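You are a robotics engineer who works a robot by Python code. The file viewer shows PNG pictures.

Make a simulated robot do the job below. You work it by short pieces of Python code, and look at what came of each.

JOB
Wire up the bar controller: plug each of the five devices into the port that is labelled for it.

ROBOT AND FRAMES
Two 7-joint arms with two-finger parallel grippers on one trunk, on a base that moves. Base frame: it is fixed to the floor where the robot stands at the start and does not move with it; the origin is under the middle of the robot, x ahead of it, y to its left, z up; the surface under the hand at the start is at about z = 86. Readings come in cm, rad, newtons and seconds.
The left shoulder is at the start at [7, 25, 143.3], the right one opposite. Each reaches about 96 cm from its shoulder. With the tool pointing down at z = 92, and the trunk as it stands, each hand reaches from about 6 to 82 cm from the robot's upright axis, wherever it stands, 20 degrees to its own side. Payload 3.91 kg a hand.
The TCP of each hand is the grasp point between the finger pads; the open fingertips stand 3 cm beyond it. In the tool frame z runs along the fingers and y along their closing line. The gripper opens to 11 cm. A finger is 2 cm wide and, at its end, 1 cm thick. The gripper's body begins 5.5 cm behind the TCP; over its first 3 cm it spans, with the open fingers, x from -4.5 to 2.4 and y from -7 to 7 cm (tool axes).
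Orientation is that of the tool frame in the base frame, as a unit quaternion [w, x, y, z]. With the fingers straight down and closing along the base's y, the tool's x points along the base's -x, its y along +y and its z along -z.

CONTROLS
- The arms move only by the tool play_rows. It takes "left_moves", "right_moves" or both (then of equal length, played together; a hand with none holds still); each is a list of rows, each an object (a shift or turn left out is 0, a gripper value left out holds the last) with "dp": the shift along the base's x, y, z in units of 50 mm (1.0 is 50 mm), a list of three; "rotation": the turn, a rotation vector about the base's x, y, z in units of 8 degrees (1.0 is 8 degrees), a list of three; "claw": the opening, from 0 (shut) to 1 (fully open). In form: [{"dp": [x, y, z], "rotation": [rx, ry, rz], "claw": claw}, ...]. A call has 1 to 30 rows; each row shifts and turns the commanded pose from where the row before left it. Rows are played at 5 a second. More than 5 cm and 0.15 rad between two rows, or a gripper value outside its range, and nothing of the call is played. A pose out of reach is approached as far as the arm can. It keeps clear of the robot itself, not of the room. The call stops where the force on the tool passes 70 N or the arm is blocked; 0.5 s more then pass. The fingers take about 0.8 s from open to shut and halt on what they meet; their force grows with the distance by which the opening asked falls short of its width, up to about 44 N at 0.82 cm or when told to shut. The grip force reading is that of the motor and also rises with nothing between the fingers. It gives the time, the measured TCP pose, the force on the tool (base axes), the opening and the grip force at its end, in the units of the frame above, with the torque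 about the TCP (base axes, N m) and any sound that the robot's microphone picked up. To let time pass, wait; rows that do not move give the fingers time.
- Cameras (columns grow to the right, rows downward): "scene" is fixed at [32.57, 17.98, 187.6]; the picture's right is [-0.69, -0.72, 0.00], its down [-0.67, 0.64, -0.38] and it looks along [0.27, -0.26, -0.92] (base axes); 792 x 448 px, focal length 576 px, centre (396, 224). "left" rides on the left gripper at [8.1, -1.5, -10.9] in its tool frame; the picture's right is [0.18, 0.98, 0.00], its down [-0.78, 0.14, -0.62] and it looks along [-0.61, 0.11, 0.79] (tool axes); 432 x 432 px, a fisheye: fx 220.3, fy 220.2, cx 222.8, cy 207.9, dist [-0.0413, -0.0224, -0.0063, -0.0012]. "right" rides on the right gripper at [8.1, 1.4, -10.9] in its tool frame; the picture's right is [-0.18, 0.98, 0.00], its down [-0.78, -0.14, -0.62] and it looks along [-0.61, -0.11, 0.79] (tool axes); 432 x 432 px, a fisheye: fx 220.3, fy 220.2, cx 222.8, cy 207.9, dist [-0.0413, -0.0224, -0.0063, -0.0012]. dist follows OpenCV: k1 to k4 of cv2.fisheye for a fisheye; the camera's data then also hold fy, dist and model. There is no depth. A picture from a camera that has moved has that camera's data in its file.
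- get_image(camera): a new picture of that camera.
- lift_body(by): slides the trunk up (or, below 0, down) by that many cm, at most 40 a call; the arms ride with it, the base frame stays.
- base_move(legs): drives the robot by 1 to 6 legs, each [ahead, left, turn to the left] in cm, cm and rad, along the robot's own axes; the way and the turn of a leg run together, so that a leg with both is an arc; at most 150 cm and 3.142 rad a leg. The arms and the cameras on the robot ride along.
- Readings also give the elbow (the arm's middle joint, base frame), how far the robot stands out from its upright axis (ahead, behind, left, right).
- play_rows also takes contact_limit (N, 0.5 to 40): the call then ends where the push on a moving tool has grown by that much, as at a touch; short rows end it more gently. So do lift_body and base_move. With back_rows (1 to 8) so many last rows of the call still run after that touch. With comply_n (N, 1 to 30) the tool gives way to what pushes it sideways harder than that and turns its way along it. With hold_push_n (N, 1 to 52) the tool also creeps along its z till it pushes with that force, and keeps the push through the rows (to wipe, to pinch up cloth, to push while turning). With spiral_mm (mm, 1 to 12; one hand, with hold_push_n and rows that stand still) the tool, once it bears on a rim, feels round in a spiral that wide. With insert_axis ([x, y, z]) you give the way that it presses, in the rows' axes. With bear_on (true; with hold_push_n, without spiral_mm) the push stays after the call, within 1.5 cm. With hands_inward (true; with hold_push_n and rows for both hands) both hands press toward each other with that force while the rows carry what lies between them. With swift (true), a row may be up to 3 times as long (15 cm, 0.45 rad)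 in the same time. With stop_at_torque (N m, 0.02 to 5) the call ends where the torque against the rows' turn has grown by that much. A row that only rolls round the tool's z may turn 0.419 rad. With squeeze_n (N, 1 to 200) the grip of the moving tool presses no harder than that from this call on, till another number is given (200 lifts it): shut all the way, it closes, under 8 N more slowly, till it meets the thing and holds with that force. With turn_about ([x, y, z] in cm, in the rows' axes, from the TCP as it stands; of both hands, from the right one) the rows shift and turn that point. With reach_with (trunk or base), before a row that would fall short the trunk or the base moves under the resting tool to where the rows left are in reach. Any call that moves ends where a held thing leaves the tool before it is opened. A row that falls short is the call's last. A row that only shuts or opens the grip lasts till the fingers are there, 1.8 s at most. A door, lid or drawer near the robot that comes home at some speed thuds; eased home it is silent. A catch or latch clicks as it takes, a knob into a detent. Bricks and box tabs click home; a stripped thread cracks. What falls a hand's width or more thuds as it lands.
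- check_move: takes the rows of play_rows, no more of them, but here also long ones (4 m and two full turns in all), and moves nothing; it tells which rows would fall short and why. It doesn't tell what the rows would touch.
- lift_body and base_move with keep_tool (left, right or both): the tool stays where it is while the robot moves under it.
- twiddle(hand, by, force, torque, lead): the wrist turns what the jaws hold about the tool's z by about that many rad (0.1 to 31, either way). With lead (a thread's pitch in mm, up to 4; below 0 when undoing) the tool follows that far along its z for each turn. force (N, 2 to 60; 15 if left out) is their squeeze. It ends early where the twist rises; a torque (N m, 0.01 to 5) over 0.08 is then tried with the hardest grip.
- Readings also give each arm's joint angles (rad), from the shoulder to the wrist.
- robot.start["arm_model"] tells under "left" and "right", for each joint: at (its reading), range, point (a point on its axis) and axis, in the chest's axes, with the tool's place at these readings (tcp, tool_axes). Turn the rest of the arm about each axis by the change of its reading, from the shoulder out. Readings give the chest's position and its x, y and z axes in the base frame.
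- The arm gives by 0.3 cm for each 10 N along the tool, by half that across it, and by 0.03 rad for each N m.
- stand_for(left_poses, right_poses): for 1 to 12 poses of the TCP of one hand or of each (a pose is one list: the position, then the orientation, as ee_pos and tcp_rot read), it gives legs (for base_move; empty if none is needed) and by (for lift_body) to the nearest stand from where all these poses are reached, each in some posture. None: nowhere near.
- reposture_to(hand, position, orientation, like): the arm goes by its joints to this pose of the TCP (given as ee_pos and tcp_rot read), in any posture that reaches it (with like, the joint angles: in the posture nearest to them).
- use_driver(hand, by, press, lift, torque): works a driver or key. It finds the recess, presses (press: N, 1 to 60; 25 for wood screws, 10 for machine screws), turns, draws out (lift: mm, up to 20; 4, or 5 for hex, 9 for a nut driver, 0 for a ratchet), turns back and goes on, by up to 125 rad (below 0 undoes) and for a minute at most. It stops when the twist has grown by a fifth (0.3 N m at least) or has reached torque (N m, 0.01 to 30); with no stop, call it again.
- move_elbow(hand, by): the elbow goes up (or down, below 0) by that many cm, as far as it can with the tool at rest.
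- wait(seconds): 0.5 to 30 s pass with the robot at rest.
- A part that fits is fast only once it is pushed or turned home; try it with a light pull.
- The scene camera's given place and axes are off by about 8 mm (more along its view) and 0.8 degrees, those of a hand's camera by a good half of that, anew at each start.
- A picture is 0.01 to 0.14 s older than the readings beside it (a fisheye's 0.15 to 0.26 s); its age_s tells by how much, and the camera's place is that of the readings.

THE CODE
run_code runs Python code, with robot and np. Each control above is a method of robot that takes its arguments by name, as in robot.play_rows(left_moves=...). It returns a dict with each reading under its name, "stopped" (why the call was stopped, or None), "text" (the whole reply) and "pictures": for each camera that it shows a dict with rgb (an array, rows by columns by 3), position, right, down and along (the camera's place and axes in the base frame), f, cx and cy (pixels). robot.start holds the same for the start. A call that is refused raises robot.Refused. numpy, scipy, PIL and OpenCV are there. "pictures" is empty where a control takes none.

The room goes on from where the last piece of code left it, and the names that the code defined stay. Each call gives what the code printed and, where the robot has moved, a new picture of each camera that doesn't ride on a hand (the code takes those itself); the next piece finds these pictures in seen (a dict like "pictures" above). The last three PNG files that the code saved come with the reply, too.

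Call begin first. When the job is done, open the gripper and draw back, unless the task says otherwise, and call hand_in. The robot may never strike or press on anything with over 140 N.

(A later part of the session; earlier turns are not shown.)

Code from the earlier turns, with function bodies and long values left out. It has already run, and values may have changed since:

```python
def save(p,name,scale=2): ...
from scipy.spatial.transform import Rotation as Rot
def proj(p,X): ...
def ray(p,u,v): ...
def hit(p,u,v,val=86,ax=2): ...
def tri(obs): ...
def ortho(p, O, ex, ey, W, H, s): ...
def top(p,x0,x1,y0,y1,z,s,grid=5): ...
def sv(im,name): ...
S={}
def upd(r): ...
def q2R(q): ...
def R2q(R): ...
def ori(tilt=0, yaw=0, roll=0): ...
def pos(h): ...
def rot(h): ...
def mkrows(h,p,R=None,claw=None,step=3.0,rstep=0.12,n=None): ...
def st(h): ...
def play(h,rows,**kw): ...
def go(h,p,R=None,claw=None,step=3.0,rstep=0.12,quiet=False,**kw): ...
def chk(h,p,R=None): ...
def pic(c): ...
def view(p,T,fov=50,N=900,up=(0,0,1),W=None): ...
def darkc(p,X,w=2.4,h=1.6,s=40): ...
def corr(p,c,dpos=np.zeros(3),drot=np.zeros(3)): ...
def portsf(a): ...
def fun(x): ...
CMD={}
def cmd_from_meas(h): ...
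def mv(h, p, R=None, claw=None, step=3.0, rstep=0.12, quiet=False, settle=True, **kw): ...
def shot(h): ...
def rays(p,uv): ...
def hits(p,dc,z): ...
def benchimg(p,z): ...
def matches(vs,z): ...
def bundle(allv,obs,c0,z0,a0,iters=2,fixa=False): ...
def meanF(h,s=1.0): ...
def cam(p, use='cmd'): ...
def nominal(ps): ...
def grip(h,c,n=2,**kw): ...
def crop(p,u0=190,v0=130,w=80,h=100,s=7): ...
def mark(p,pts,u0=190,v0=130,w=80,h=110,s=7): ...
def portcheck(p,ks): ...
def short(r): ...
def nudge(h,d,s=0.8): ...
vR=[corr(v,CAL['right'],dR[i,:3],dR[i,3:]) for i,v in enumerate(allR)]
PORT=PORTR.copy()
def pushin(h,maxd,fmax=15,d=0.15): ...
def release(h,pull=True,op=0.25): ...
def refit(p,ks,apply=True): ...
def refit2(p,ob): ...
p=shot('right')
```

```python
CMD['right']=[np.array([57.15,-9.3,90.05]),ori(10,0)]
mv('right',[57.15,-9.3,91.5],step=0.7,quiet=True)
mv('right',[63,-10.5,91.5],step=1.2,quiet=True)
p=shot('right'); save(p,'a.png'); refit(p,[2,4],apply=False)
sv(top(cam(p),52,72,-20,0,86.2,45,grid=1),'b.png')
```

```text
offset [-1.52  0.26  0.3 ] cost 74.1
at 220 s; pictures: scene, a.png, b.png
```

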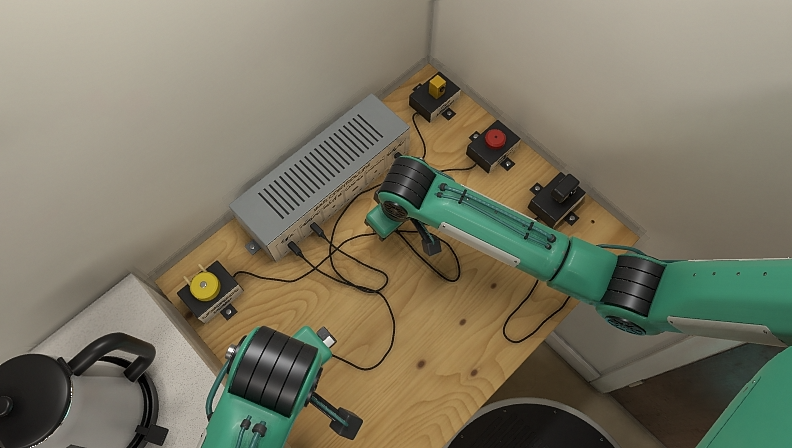

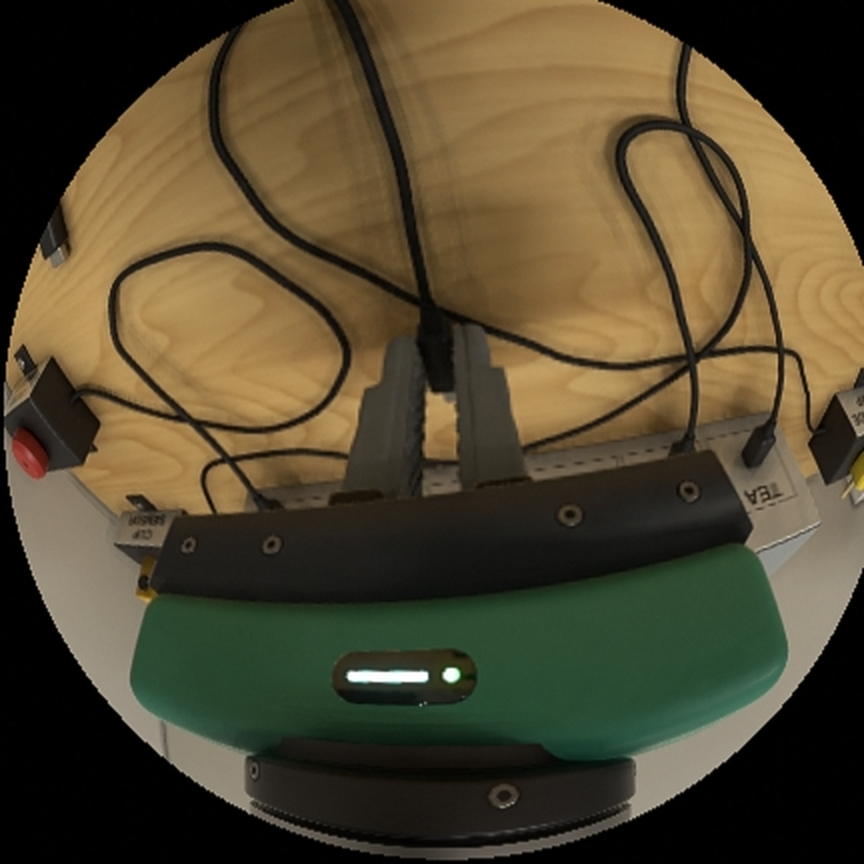

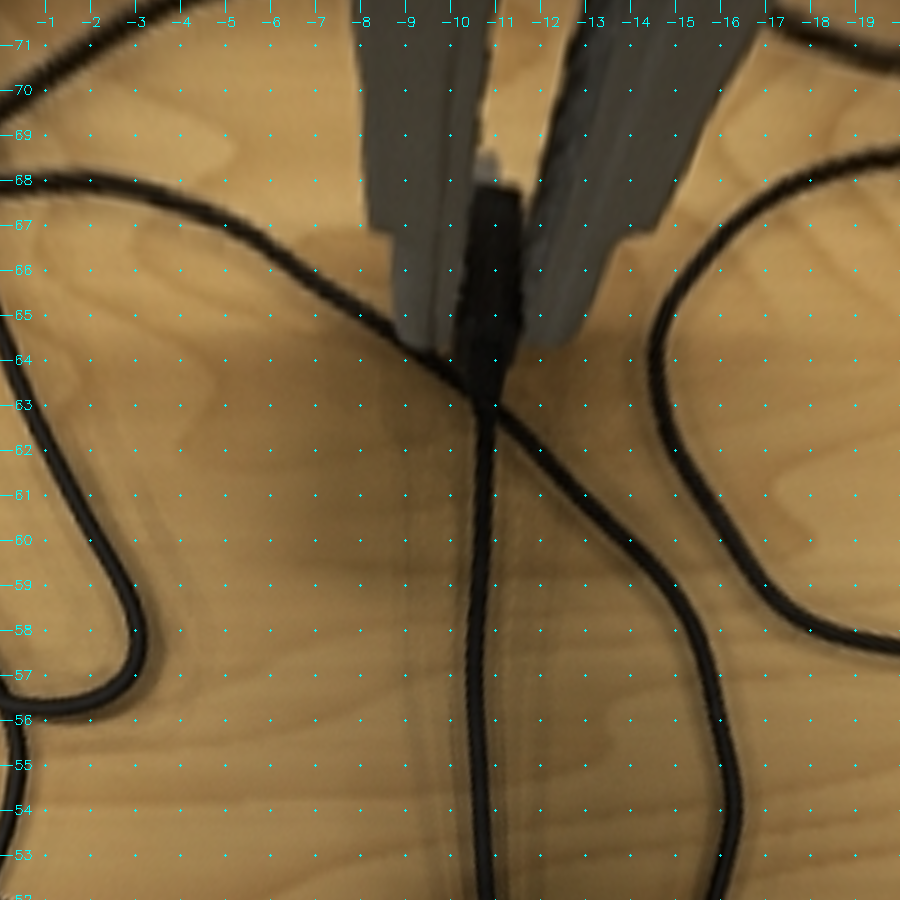

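```python
TIP=np.array([2.95,0,-3.05])
mv('right',[64,-11.5,92.5],step=1.0,quiet=True)
mv('right',[69.0,-15.1,92.48],step=1.2)
a2=shot('right'); print(meanF('right')); portcheck(a2,[2,3])
q=cam(a2); uv,Y=darkc(q,PORT[4],w=1.0,h=1.2); print('hole',(Y-PORT[4]).round(2))
t=refit2(a2,[(4,uv)]+[(k,darkc(q,PORT[k])[0]) for k in (2,3)])
sv(np.hstack([mark(q,[(PORT[4],(255,0,0)),(q['cmd'][0]+TIP,(0,255,0))],u0=183) for q in (p,a2)]),'a.png'); save(a2,'b.png')
```

```text
right t 222.9 pos [68.94, -15.05, 92.35] tilt/roll/yaw [ 9.87 -0.2  -0.36] F [-1.0, 0.1, 0.4] M [0.01, -0.02, 0.01] w 1.17 gf 43.8 stop None
   meas-cmd [-0.06  0.05 -0.13] [-0.2   0.13 -0.36] elbow [29.56, -24.73, 110.22] out [72.4, 29.0, 61.4, 31.5]
[-0.06 -0.31 -0.11]
WATER [ 0.   -0.04  0.2 ]
CAMERA [0.   0.   0.22]
hole [0.   0.09 0.25]
offset [-0.16 -0.05 -0.09] cost 1.5
at 225 s; pictures: scene, a.png, b.png
```

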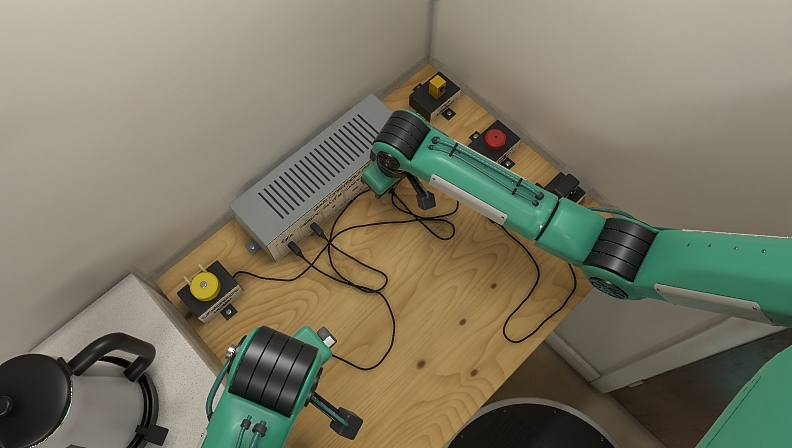

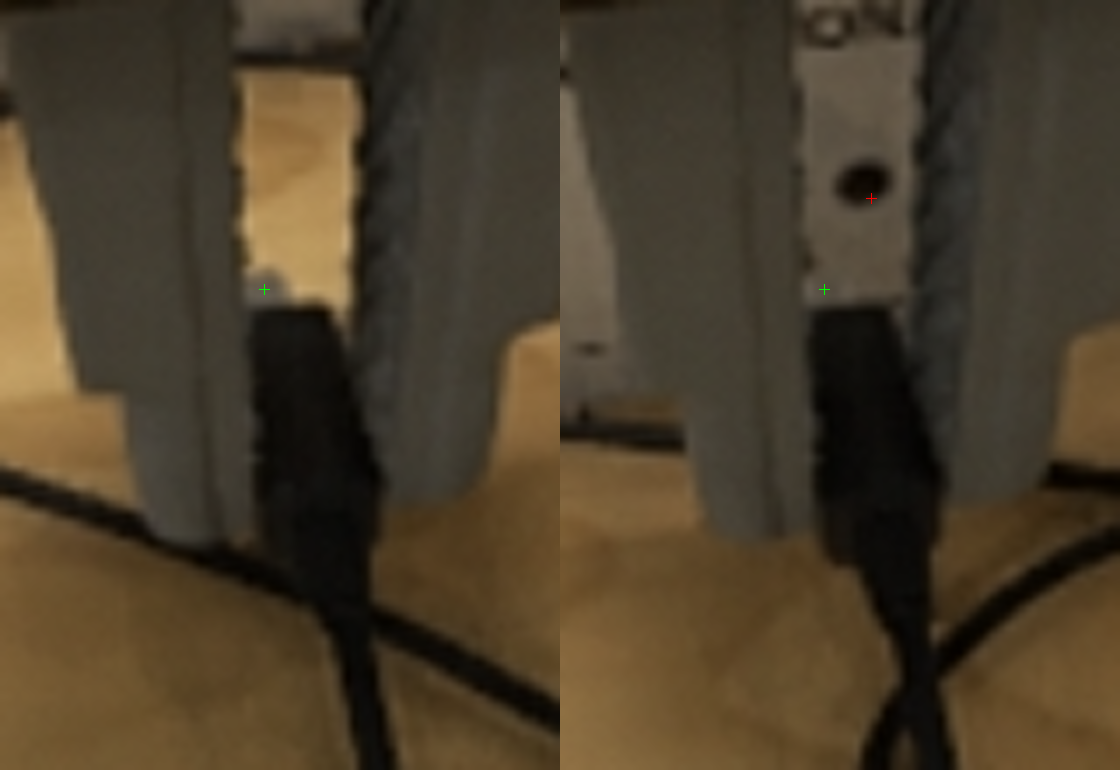

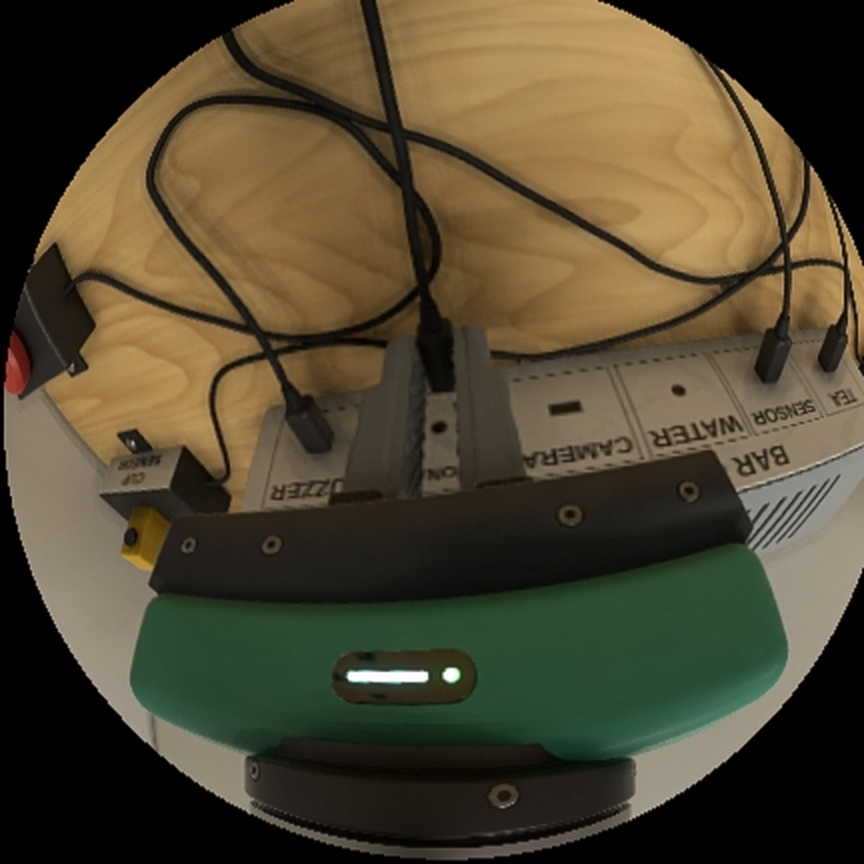

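```python
CMD['right'][0]=CMD['right'][0]+t
mv('right',[69.7,-15.9,92.45],step=0.5,quiet=True)
r=mv('right',[71.0,-15.9,92.45],step=0.1,contact_limit=4); short(r)
print(meanF('right'))
a3=shot('right'); portcheck(a3,[2,3])
sv(np.hstack([mark(q,[(PORT[4],(255,0,0)),(q['cmd'][0]+TIP,(0,255,0))],u0=183) for q in (a3,)]),'a.png')
```

```text
t: 228.3
left_ee_pos: [50.14, 20.3, 112.04]
left_tcp_rot: [0.086, 0.0, 0.996, -0.004]
left_ft_force: [0.1, 0.5, 0.2]
left_moment: [0.0, 0.0, 0.02]
left_gripper_width: 10.97
left_grip_force: 0.0
left_joint angles: [0.925, 0.833, -1.159, 2.108, 1.007, -1.625, 1.143]
left_elbow: [30.08, 53.26, 126.87]
right_ee_pos: [70.76, -15.73, 92.5]
right_tcp_rot: [0.082, 0.005, 0.997, -0.002]
right_ft_force: [-1
right t 228.3 pos [70.76, -15.73, 92.5] tilt/roll/yaw [ 9.4  -0.18 -0.59] F [-1.9, 0.1, 0.3] M [0.01, 0.06, -0.02] w 1.17 gf 44.5 stop stopped in row 12 (right hand): the force on the tool changed by as much as was asked; the commanded pose now lies on the row's line, as far along as the tool got
   meas-cmd [0. 0. 0.] [0. 0. 0.] elbow [31.26, -24.84, 111.6] out [74.2, 29.0, 61.4, 31.5]
t: 228.3
right joints allow a turn about the tool's z of: [1.92, -3.665]
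stopped in row 12 (right hand): the force on the tool changed by as much as was asked; the commanded pose now lies on the row's line, as far along as the tool got
[-2.05 -0.25 -0.75]
WATER [0.   0.02 0.26]
CAMERA [0.   0.09 0.23]
at 230 s; pictures: scene, a.png
```

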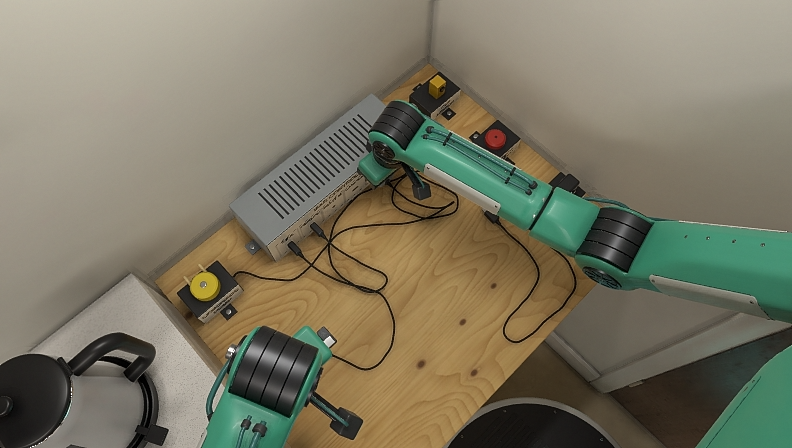

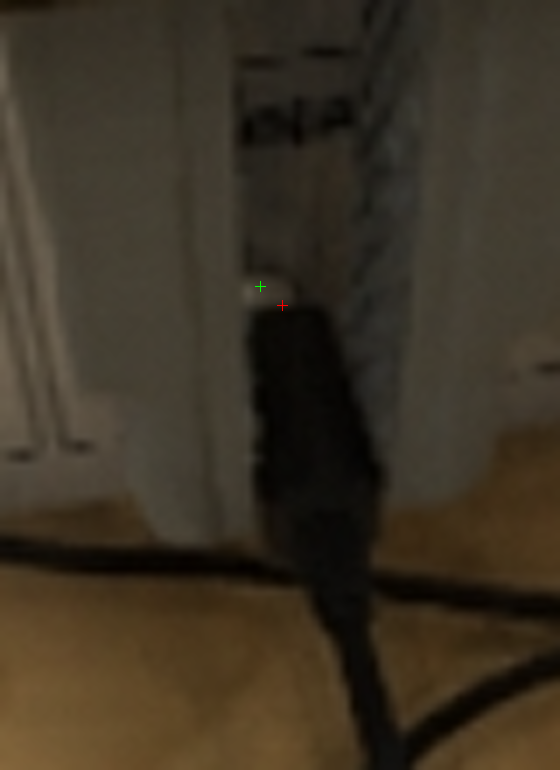

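```python
pushin('right',1.6,14)
a4=shot('right')
sv(np.hstack([mark(q,[],u0=183) for q in (a3,a4)]),'a.png')
```

```text
0.15 [ 70.76 -15.73  92.49] [-5.05  0.06 -1.29] [-0.01, 0.19, 0.0] []
0.3 [ 70.9  -15.79  92.41] [-6.31 -0.23 -0.62] [0.01, 0.19, -0.03] []
0.45 [ 70.88 -15.85  92.46] [-8.97  0.6  -0.54] [0.01, 0.3, -0.01] []
0.6 [ 70.94 -15.79  92.5 ] [-9.48  0.75  0.05] [0.04, 0.3, 0.02] []
0.75 [ 71.07 -15.73  92.39] [-11.26  -0.42   0.55] [0.0, 0.32, -0.02] []
0.9 [ 71.34 -15.76  92.52] [-8.64  0.   -0.31] [-0.02, 0.24, 0.04] ['heard: snap']
1.05 [ 71.34 -15.77  92.33] [-11.37   0.48  -0.13] [0.03, 0.33, 0.04] []
1.2 [ 71.35 -15.77  92.34] [-14.31   1.03   0.32] [0.03, 0.38, 0.06] []
at 239 s; pictures: scene, a.png
```

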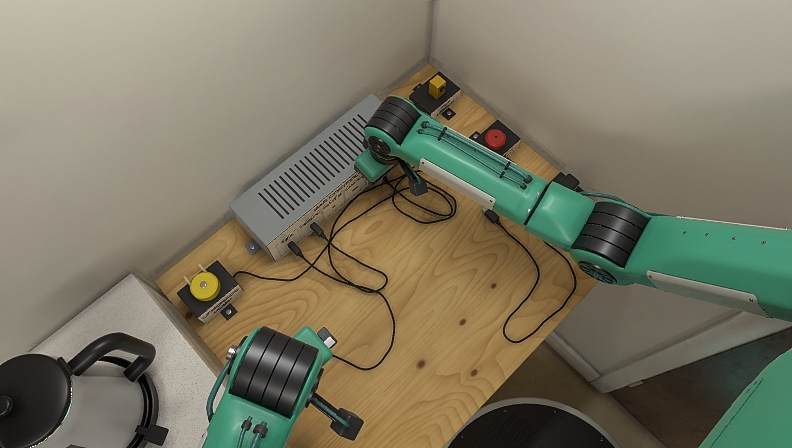

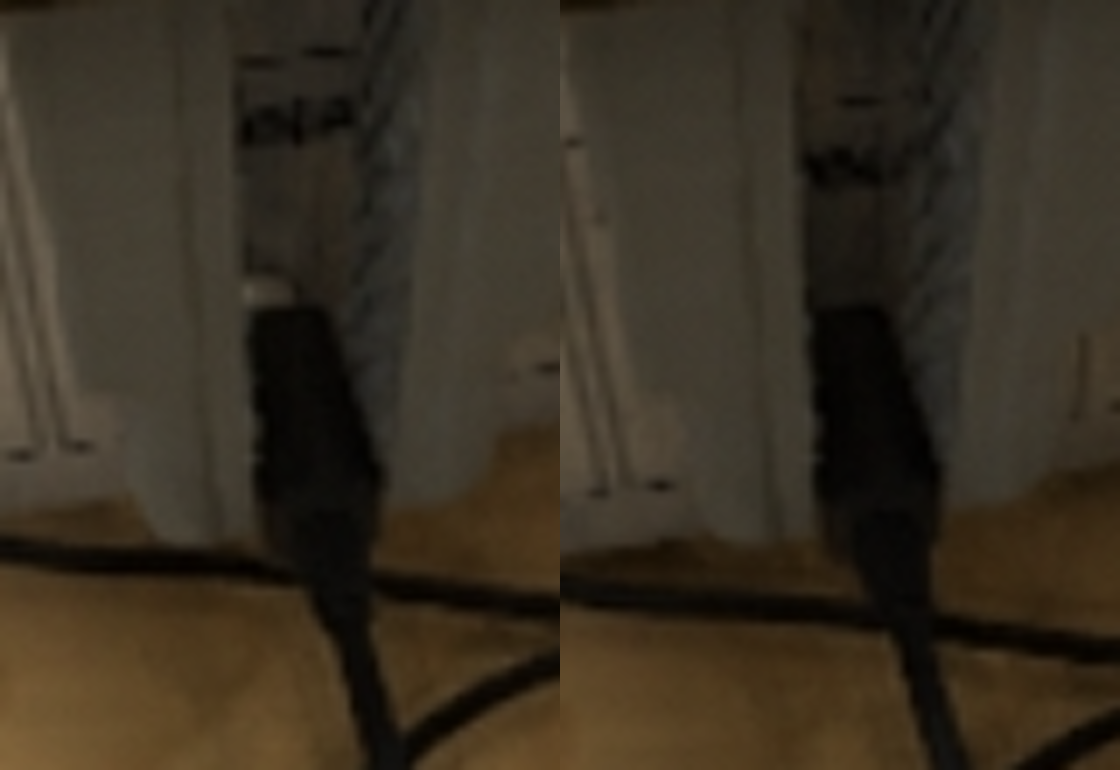

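```python
release('right')
mv('right',[67,-12,96],ori(20,0),claw=1.0)
b2=shot('right'); save(b2,'c.png')
mv('right',[68,-11,93.5],ori(45,0))
b3=shot('right'); portcheck(b3,[2,3])
sv(np.hstack([view(cam(b2),PORT[4]-[1,0,0],45,700)['rgb'],ortho(cam(b3),PORT[3]+[0,2,2],[0,-1,0],[0,0,-1],4,4,175)]),'a.png')
```

```text
[-0.35, 0, 0] F [-5.23  0.03 -1.21] pos [ 71.32 -15.77  92.32] M [0.03, 0.16, 0.01]
[-0.07, 0, 0] F [-2.76  0.83 -1.53] pos [ 71.31 -15.77  92.31] M [0.04, 0.13, 0.09]
[-0.07, 0, 0] F [-1.88  0.2  -2.44] pos [ 71.31 -15.77  92.31] M [0.01, 0.13, -0.01]
[-0.07, 0, 0] F [ 2.28 -0.07 -3.64] pos [ 71.3  -15.77  92.3 ] M [0.0, 0.03, 0.01]
[0.3, 0, 0] F [-6.    1.4  -0.52] pos [ 71.32 -15.77  92.32] M [0.03, 0.16, 0.03]
[-0.2, 0, 0] F [-2.84  1.17 -1.7 ] pos [ 71.32 -15.77  92.31] M [0.02, 0.12, 0.05]
right t 246.1 pos [71.5, -15.83, 92.52] tilt/roll/yaw [ 9.76 -0.2  -0.36] F [0.2, -0.2, -0.9] M [-0.03, -0.01, -0.03] w 2.77 gf 0.1 stop None
right t 247.3 pos [70.48, -15.97, 95.78] tilt/roll/yaw [ 9.76 -0.2  -0.36] F [0.1, -0.1, -0.3] M [0.03, -0.01, 0.02] w 2.77 gf 0.1 stop None
   meas-cmd [-0.02 -0.24  0.08] [-0.02 -0.35  0.23] elbow [30.76, -25.21, 111.32] out [73.9, 29.0, 61.4, 31.8]
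right t 248.8 pos [67.06, -11.92, 96.12] tilt/roll/yaw [20.73 -0.06  0.34] F [-0.1, -0.9, 0.4] M [0.06, -0.02, 0.01] w 11.02 gf 0.0 stop None
   meas-cmd [0.06 0.08 0.12] [-0.06 -0.73  0.34] elbow [25.54, -24.57, 107.87] out [69.0, 29.0, 61.4, 31.3]
right t 250.4 pos [68.02, -11.04, 93.55] tilt/roll/yaw [45.43 -0.13  0.32] F [0.1, -0.1, -0.5] M [0.0, -0.02, -0.01] w 11.02 gf 0.1 stop None
   meas-cmd [ 0.02 -0.04  0.05] [-0.13 -0.43  0.32] elbow [19.91, -25.51, 105.12] out [70.8, 29.0, 61.4, 32.3]
WATER [ 0.    0.11 -0.03]
CAMERA [ 0.    0.15 -0.06]
at 251 s; pictures: scene, c.png, a.png
```

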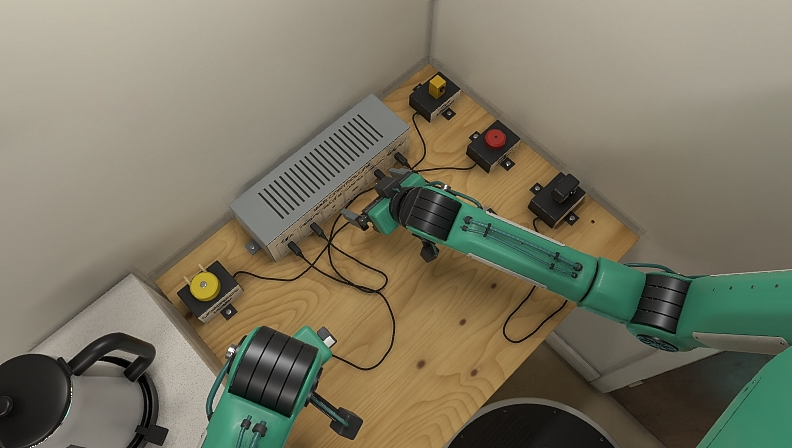

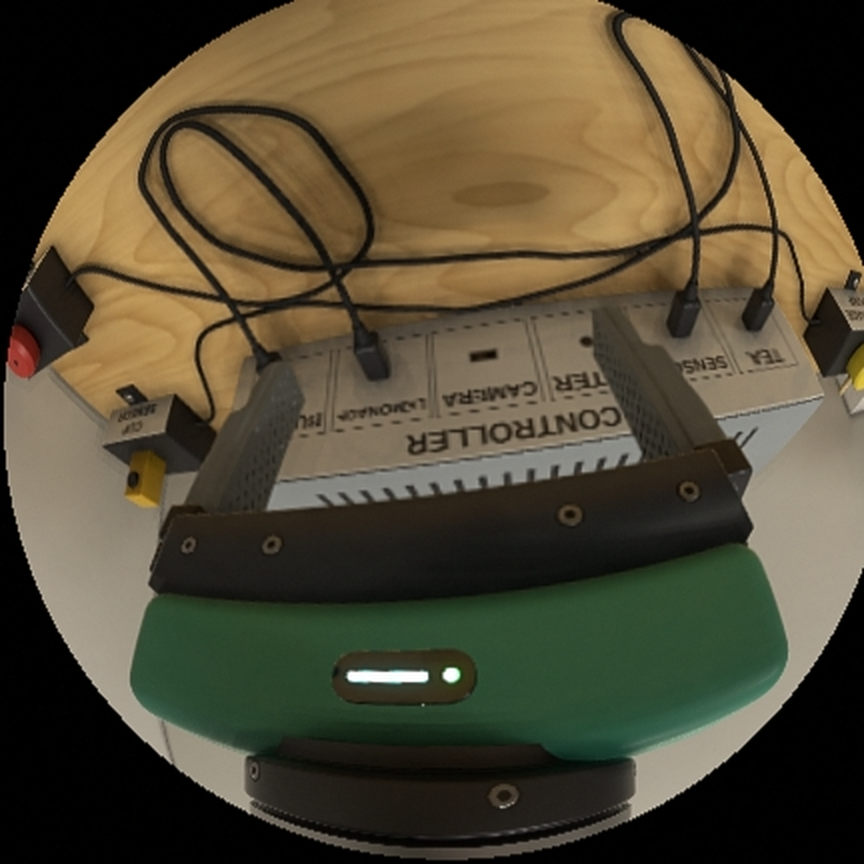

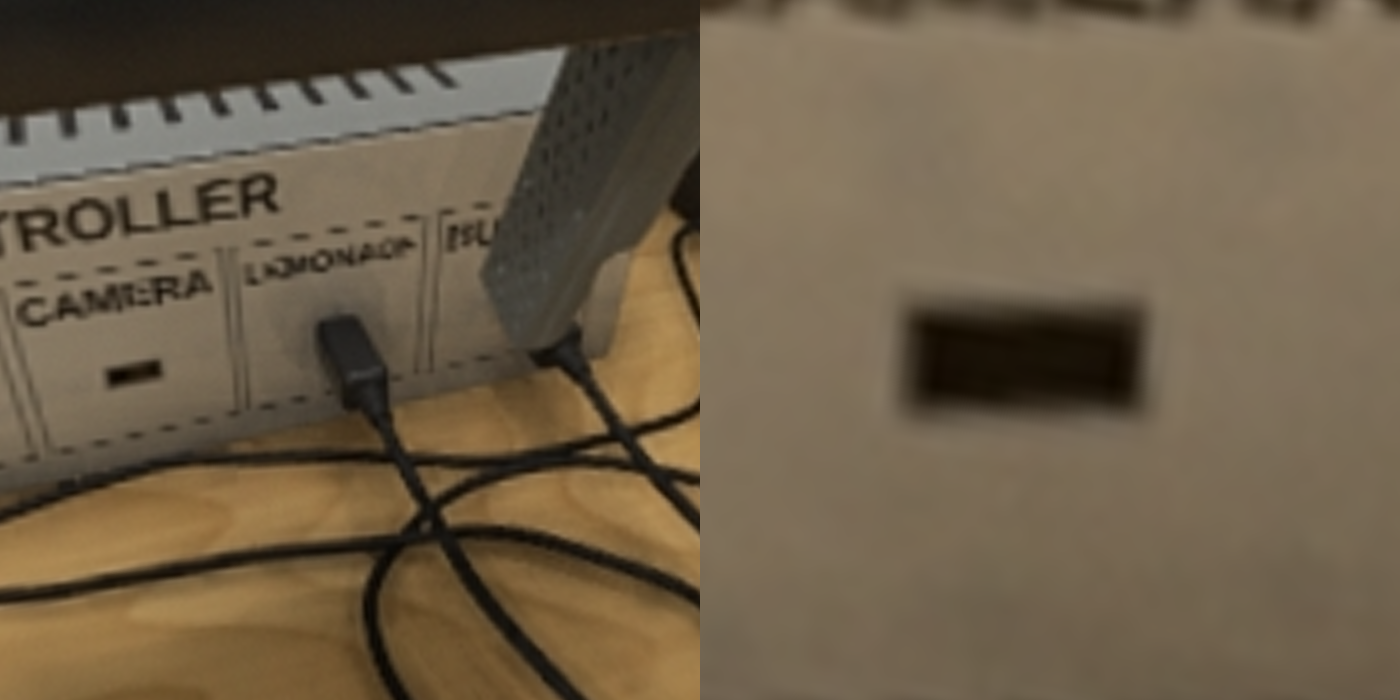

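```python
CMD['right'][1]=Rot.from_rotvec(np.radians([-0.07,-0.45,0.3]))*CMD['right'][1]
CMD['right'][0]=CMD['right'][0]+[0,-0.1,0.03]
mv('right',[64,-14,98],ori(15,0),quiet=True)
mv('right',[59,-24,96],ori(8,0),claw=0.35)
u1=shot('right')
mv('right',[55,-22,95],ori(20,-35))
u2=shot('right')
sv(np.hstack([top(cam(q),44,60,-34,-20,86.5,50,grid=1) for q in (u1,u2)]),'a.png')
v1=view(cam(u1),[46,-38,93],50,600); v2=view(vR[0],[46,-38,93],50,600); v3=view(vR[8],[46,-38,93],50,600)
sv(np.hstack([v1['rgb'],v2['rgb'],v3['rgb']]),'b.png')
```

```text
right t 253.8 pos [58.85, -23.95, 95.94] tilt/roll/yaw [ 8.26 -0.13  0.22] F [0.8, -0.2, 0.9] M [0.02, -0.01, 0.02] w 3.88 gf 0.0 stop None
   meas-cmd [-0.15  0.05 -0.06] [-0.13 -0.26  0.22] elbow [20.75, -31.59, 106.14] out [62.5, 29.0, 61.3, 38.2]
right t 256.0 pos [54.95, -21.97, 95.0] tilt/roll/yaw [ 20.33   0.23 -34.84] F [-0.1, 1.3, 0.6] M [0.01, -0.01, 0.0] w 3.88 gf 0.1 stop None
   meas-cmd [-0.05  0.03  0.  ] [-0.01 -0.4   0.16] elbow [14.04, -26.39, 103.83] out [58.4, 29.0, 61.3, 31.9]
at 256 s; pictures: scene, a.png, b.png
```

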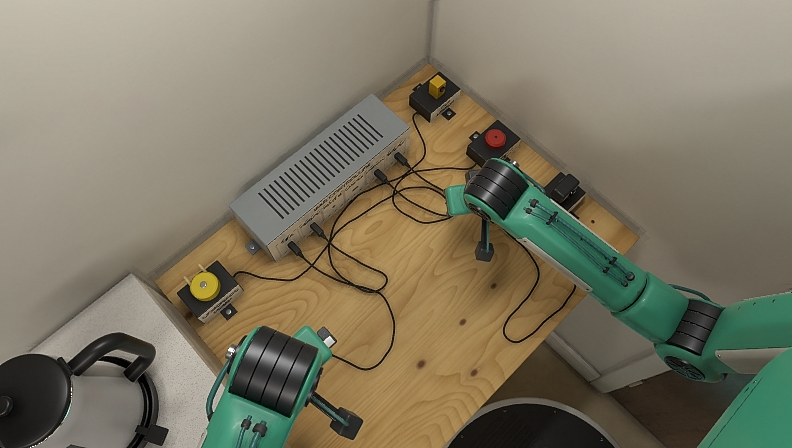

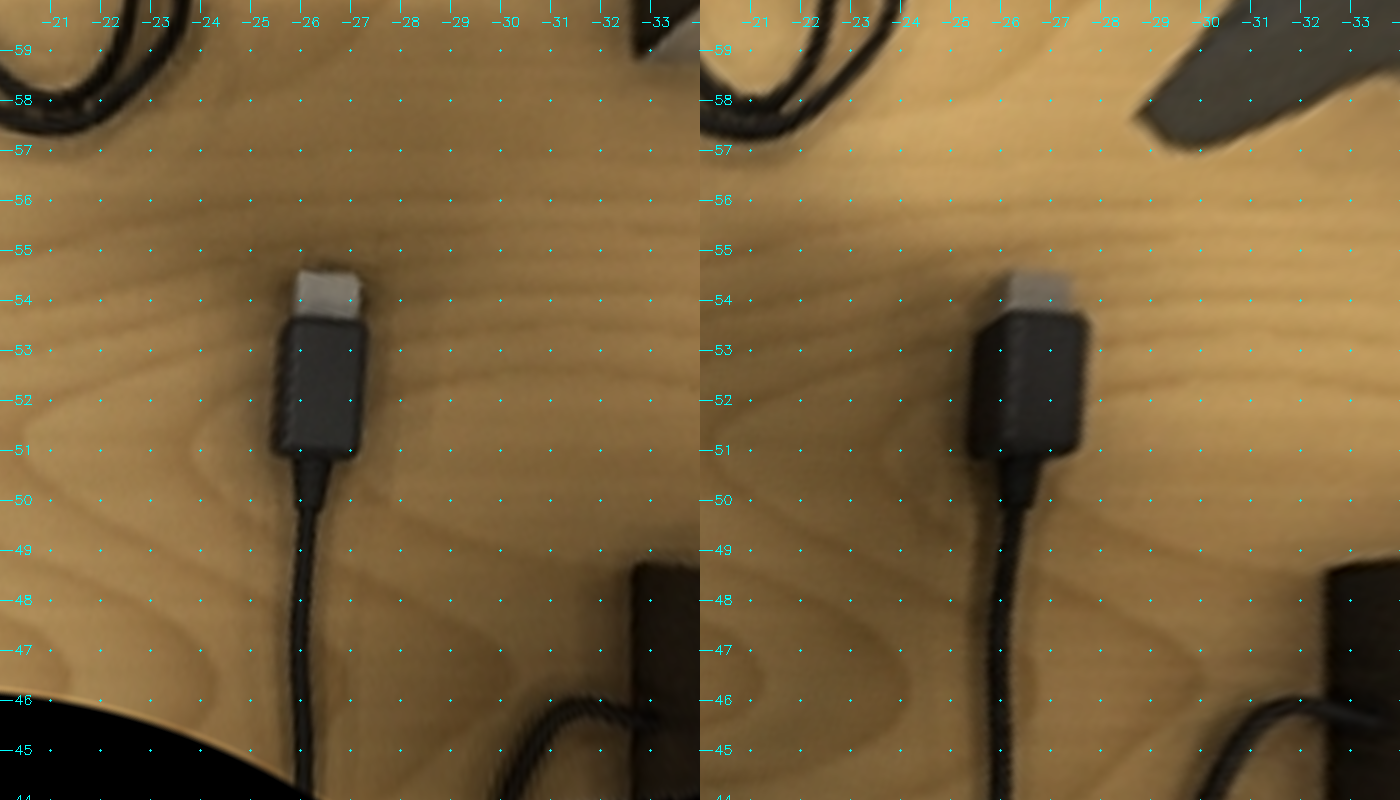

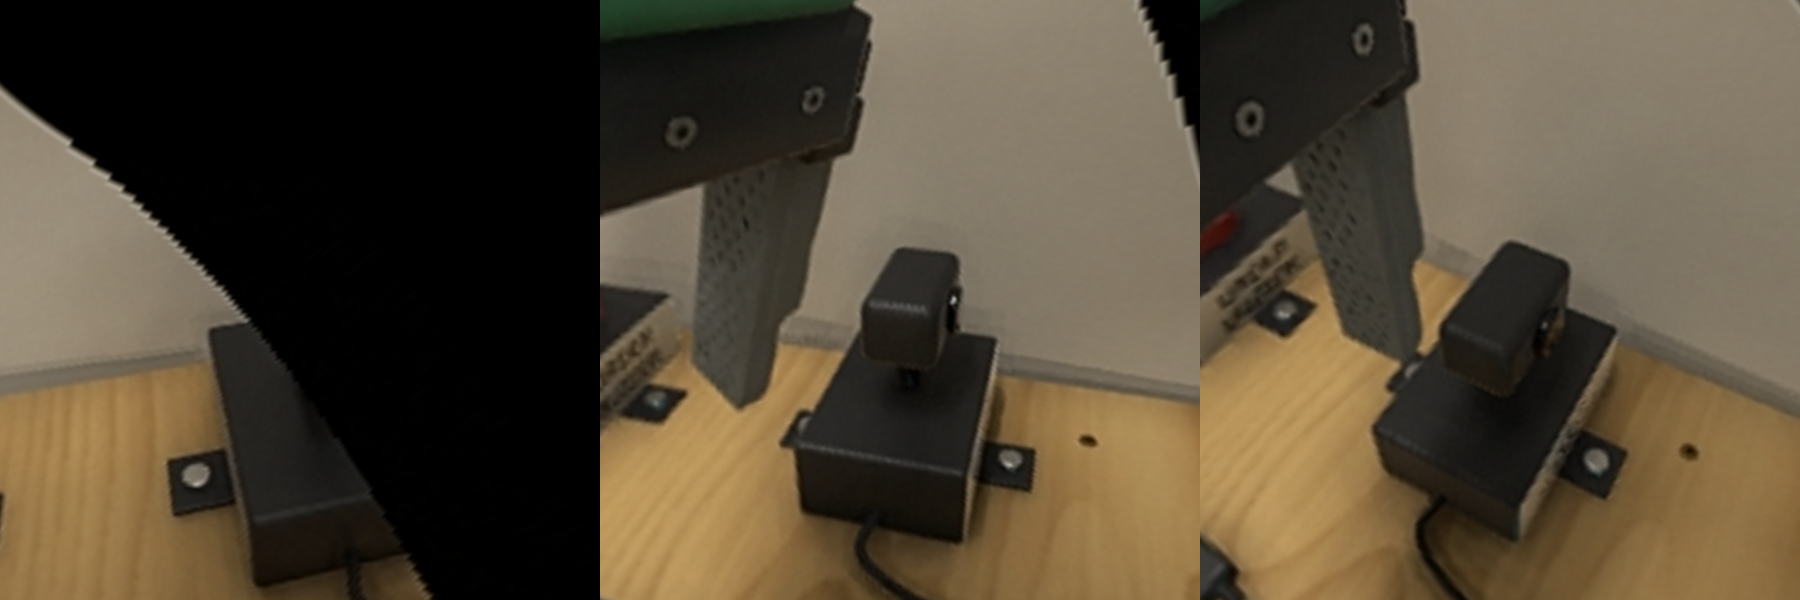

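```python
X,res=tri([(v2,267,302),(v3,243,325)]); print('head corner',X.round(1),res)
CMD['right'][1]=Rot.from_rotvec(np.radians([0,-0.3,0.15]))*CMD['right'][1]
mv('right',[51.55,-26.3,95],ori(10,-4),claw=0.3)
if X[1]<-34.2 or X[2]<93.5:
    mv('right',[51.55,-26.3,89.9],step=0.8,contact_limit=5,quiet=True)
    if not S['stopped']: mv('right',[51.55,-26.3,89.3],step=0.15,contact_limit=3)
p=shot('right'); print(meanF('right'))
sv(top(cam(p),47,57,-31,-21,86.65,70,grid=1),'b.png')
```

```text
head corner [ 46.4 -35.1  94.5] [array([-0.4, -0.2]), array([0.3, 0.2])]
right t 258.0 pos [51.62, -26.3, 94.85] tilt/roll/yaw [ 9.89 -0.46 -3.95] F [0.0, 0.0, 0.6] M [0.01, 0.03, 0.03] w 3.29 gf 0.0 stop None
   meas-cmd [ 0.07  0.   -0.15] [-0.45  0.15  0.05] elbow [12.82, -34.05, 105.0] out [55.1, 29.0, 61.3, 40.7]
right t 261.5 pos [51.54, -26.43, 89.16] tilt/roll/yaw [ 9.89 -0.45 -4.06] F [-1.4, -0.1, 0.3] M [0.01, 0.01, -0.02] w 3.29 gf 0.1 stop None
   meas-cmd [-0.01 -0.13 -0.14] [-0.44  0.15 -0.06] elbow [11.82, -33.44, 104.63] out [54.9, 29.0, 61.3, 40.3]
[ 0.22  0.21 -0.12]
at 263 s; pictures: scene, b.png
```

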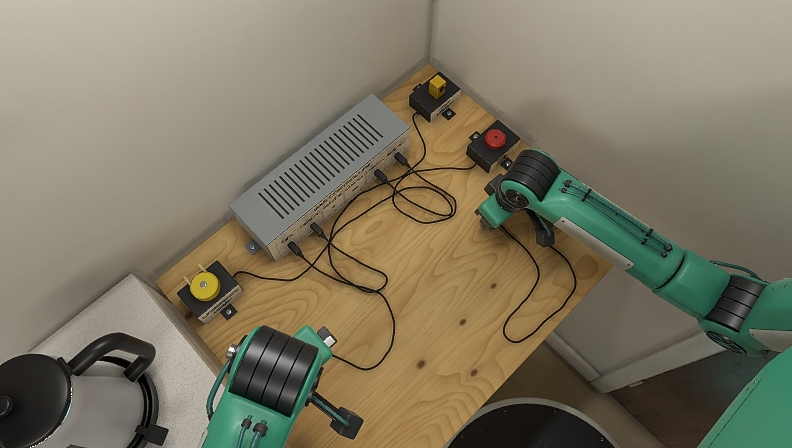

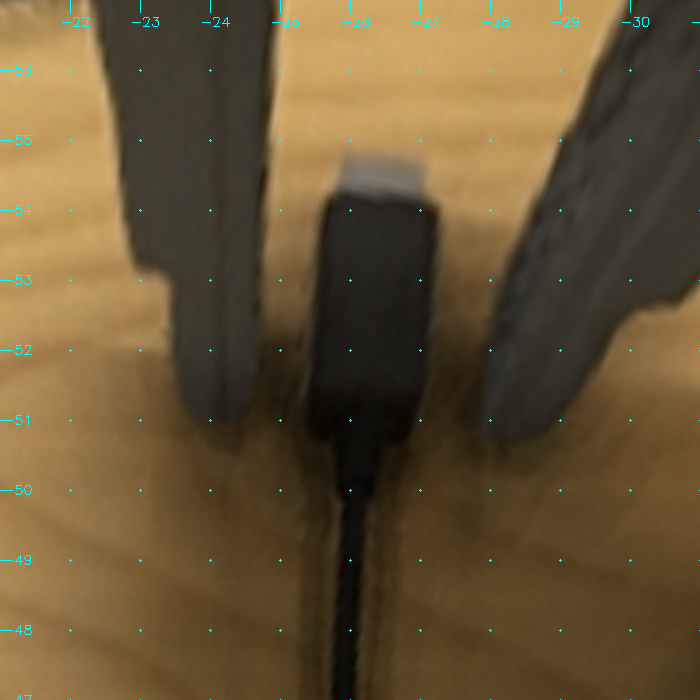

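```python
mv('right',[51.55,-26.26,89.3],quiet=True)
grip('right',0.2); grip('right',0,3)
g0=shot('right')
mv('right',[51.55,-26.0,93],step=1.0,quiet=True)
mv('right',[54,-11,93],ori(10,0),step=1.5)
TIP=np.array([3.05,0,-2.67])
mv('right',[68.9,-10.0,92.1],step=1.5)
a2=shot('right'); print(meanF('right')); portcheck(a2,[2])
sv(np.hstack([mark(q,[(PORT[3],(255,0,0)),(q['cmd'][0]+TIP,(0,255,0))],u0=183) for q in (g0,a2)]),'a.png'); save(a2,'b.png')
```

```text
right t 264.8 pos [51.37, -26.13, 89.09] tilt/roll/yaw [ 9.77 -0.46 -4.06] F [-0.3, 2.6, 1.4] M [0.1, 0.02, 0.0] w 2.21 gf 0.3 stop None
right t 265.8 pos [51.37, -26.14, 89.08] tilt/roll/yaw [ 9.77 -0.34 -4.05] F [-1.9, 0.9, 2.4] M [0.08, 0.02, -0.01] w 1.58 gf 44.6 stop None
right t 270.6 pos [53.93, -10.97, 92.86] tilt/roll/yaw [ 9.76 -0.34 -0.03] F [-0.3, 0.1, -0.5] M [0.03, 0.0, 0.0] w 1.58 gf 44.6 stop None
   meas-cmd [-0.07  0.03 -0.14] [-0.34  0.24 -0.03] elbow [16.76, -25.09, 104.54] out [57.4, 29.0, 61.4, 31.6]
right t 273.1 pos [68.82, -9.96, 91.97] tilt/roll/yaw [ 9.76 -0.34 -0.03] F [0.5, -0.1, 0.3] M [0.01, -0.01, 0.01] w 1.58 gf 43.8 stop None
   meas-cmd [-0.08  0.04 -0.13] [-0.34  0.24 -0.03] elbow [30.26, -21.84, 110.52] out [72.3, 29.0, 61.4, 31.1]
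[ 0.02  0.19 -0.33]
WATER [ 0.   -0.01  0.35]
at 275 s; pictures: scene, a.png, b.png
```

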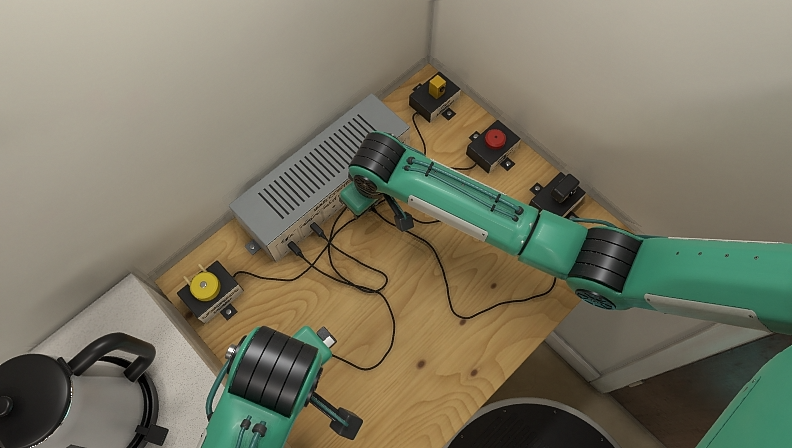

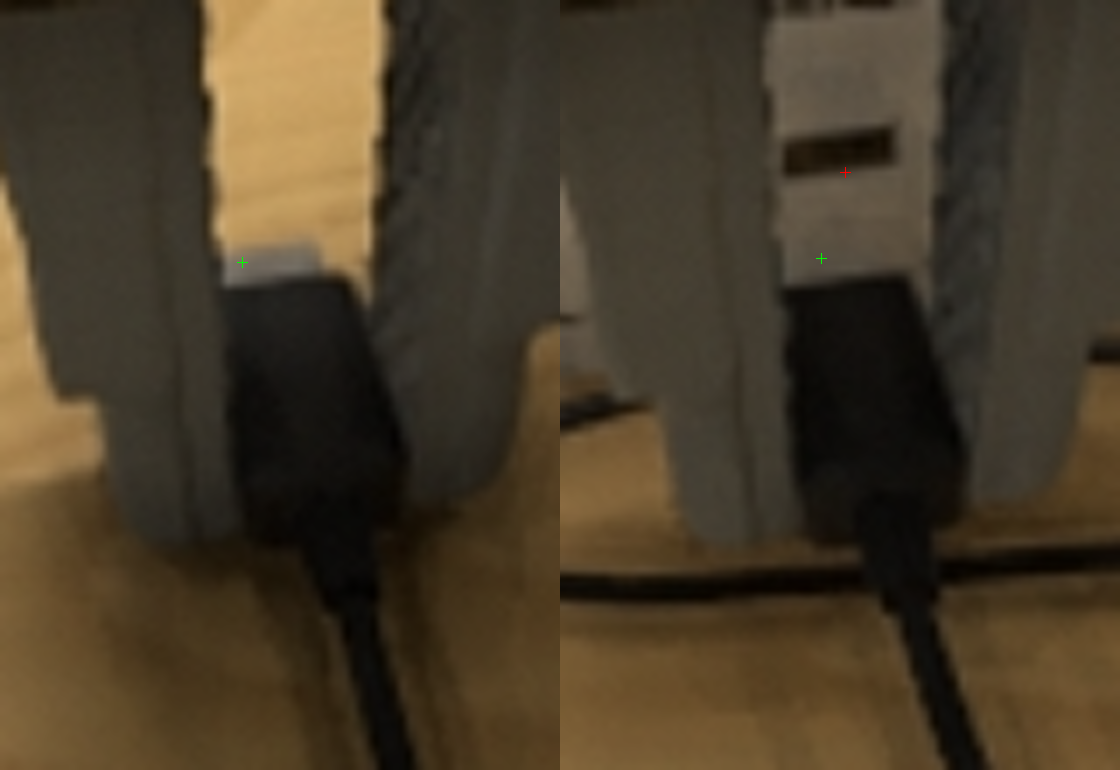

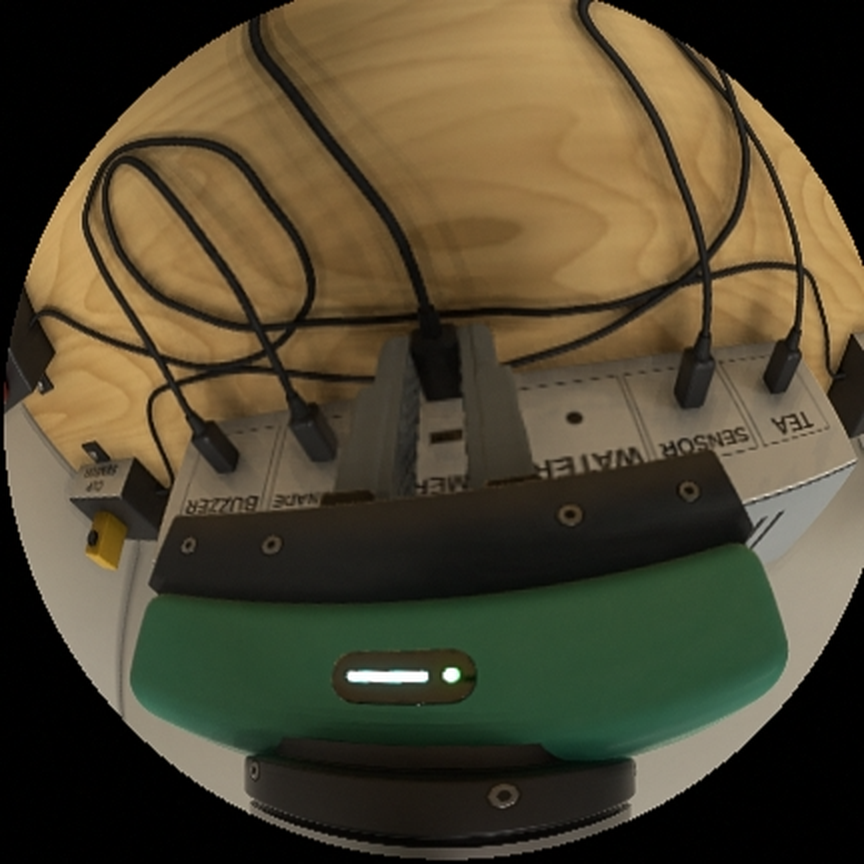

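```python
mv('right',[69.7,-10.44,92.12],step=0.5,quiet=True)
r=mv('right',[71.1,-10.44,92.12],step=0.1,contact_limit=4); short(r)
print(meanF('right'))
a3=shot('right')
def bright(im,g=0.6): return (255*(im/255.)**g).astype(np.uint8)
sv(bright(np.hstack([mark(q,[],u0=183) for q in (a3,)])),'a.png')
```

```text
t: 278.7
left_ee_pos: [50.13, 20.47, 112.08]
left_tcp_rot: [0.085, 0.001, 0.996, -0.004]
left_ft_force: [-0.2, -0.5, -0.4]
left_moment: [0.0, -0.04, 0.01]
left_gripper_width: 10.97
left_grip_force: 0.1
left_joint angles: [0.925, 0.833, -1.159, 2.108, 1.005, -1.625, 1.143]
left_elbow: [29.99, 53.13, 126.57]
right_ee_pos: [70.83, -10.31, 91.85]
right_tcp_rot: [0.079, 0.0, 0.997, -0.003]
right_ft_for
right t 278.7 pos [70.83, -10.31, 91.85] tilt/roll/yaw [ 9.06 -0.34 -0.03] F [-1.9, -0.9, -1.1] M [-0.05, 0.05, -0.02] w 1.58 gf 44.0 stop stopped in row 14 (right hand): the force on the tool changed by as much as was asked; the commanded pose now lies on the row's line, as far along as the tool got
   meas-cmd [0. 0. 0.] [0. 0. 0.] elbow [31.97, -21.51, 112.27] out [74.3, 29.0, 61.4, 31.2]
t: 278.7
right joints allow a turn about the tool's z of: [1.396, -3.665]
stopped in row 14 (right hand): the force on the tool changed by as much as was asked; the commanded pose now lies on the row's line, as far along as the tool got
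[-2.11 -0.72 -2.17]
at 280 s; pictures: scene, a.png
```

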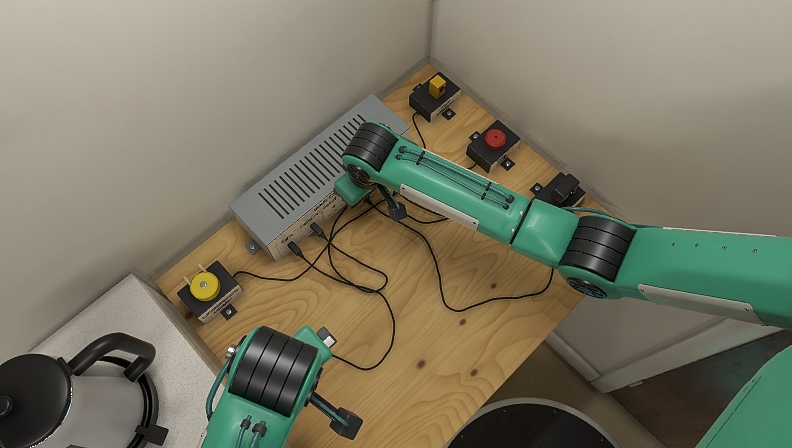

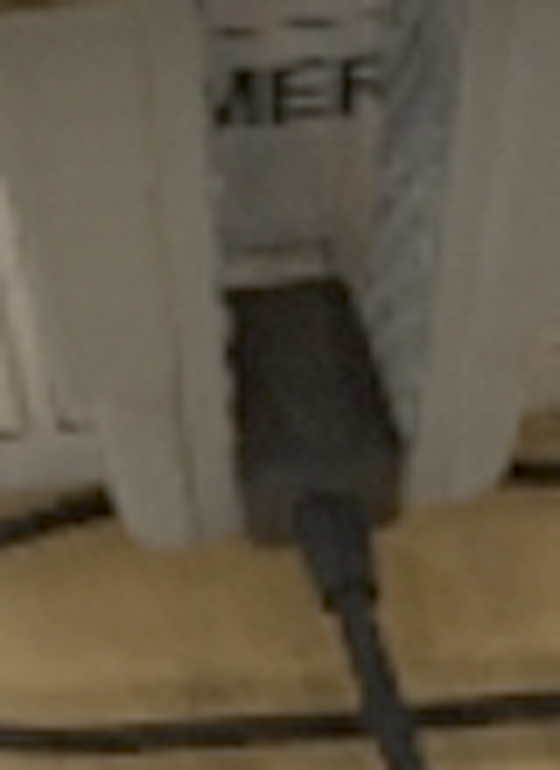

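```python
nudge('right',[0,-0.02,-0.05])
pushin('right',1.6,15)
a4=shot('right')
sv(bright(np.hstack([mark(q,[],u0=183) for q in (a2,a3,a4)])),'a.png')
```

```text
[0, -0.02, -0.05] F [-0.01  0.68 -2.88] pos [ 70.81 -10.31  91.83] M [0.04, 0.1, 0.06]
0.15 [ 70.82 -10.32  91.83] [-3.32  1.97 -1.59] [0.04, 0.15, 0.05] []
0.3 [ 70.91 -10.52  91.83] [-5.6   1.03 -2.27] [0.07, 0.18, 0.03] []
0.45 [ 70.99 -10.42  92.01] [-8.38  1.44 -1.26] [0.04, 0.24, 0.04] []
0.6 [ 71.03 -10.42  92.01] [-9.32  1.01 -0.74] [0.03, 0.24, -0.01] []
0.75 [ 71.12 -10.43  92.02] [-11.57  -0.35   2.17] [-0.04, 0.28, 0.02] []
0.9 [ 71.35 -10.5   91.96] [-8.38 -0.27  0.37] [-0.01, 0.21, -0.01] []
1.05 [ 71.44 -10.43  91.91] [-9.27  0.94 -0.9 ] [0.03, 0.27, -0.01] ['heard: snap']
1.2 [ 71.64 -10.35  91.85] [-13.23   0.85   0.19] [0.04, 0.25, -0.04] []
1.35 [ 71.65 -10.34  91.86] [-16.88  -0.65  -0.01] [-0.06, 0.37, -0.08] []
at 290 s; pictures: scene, a.png
```

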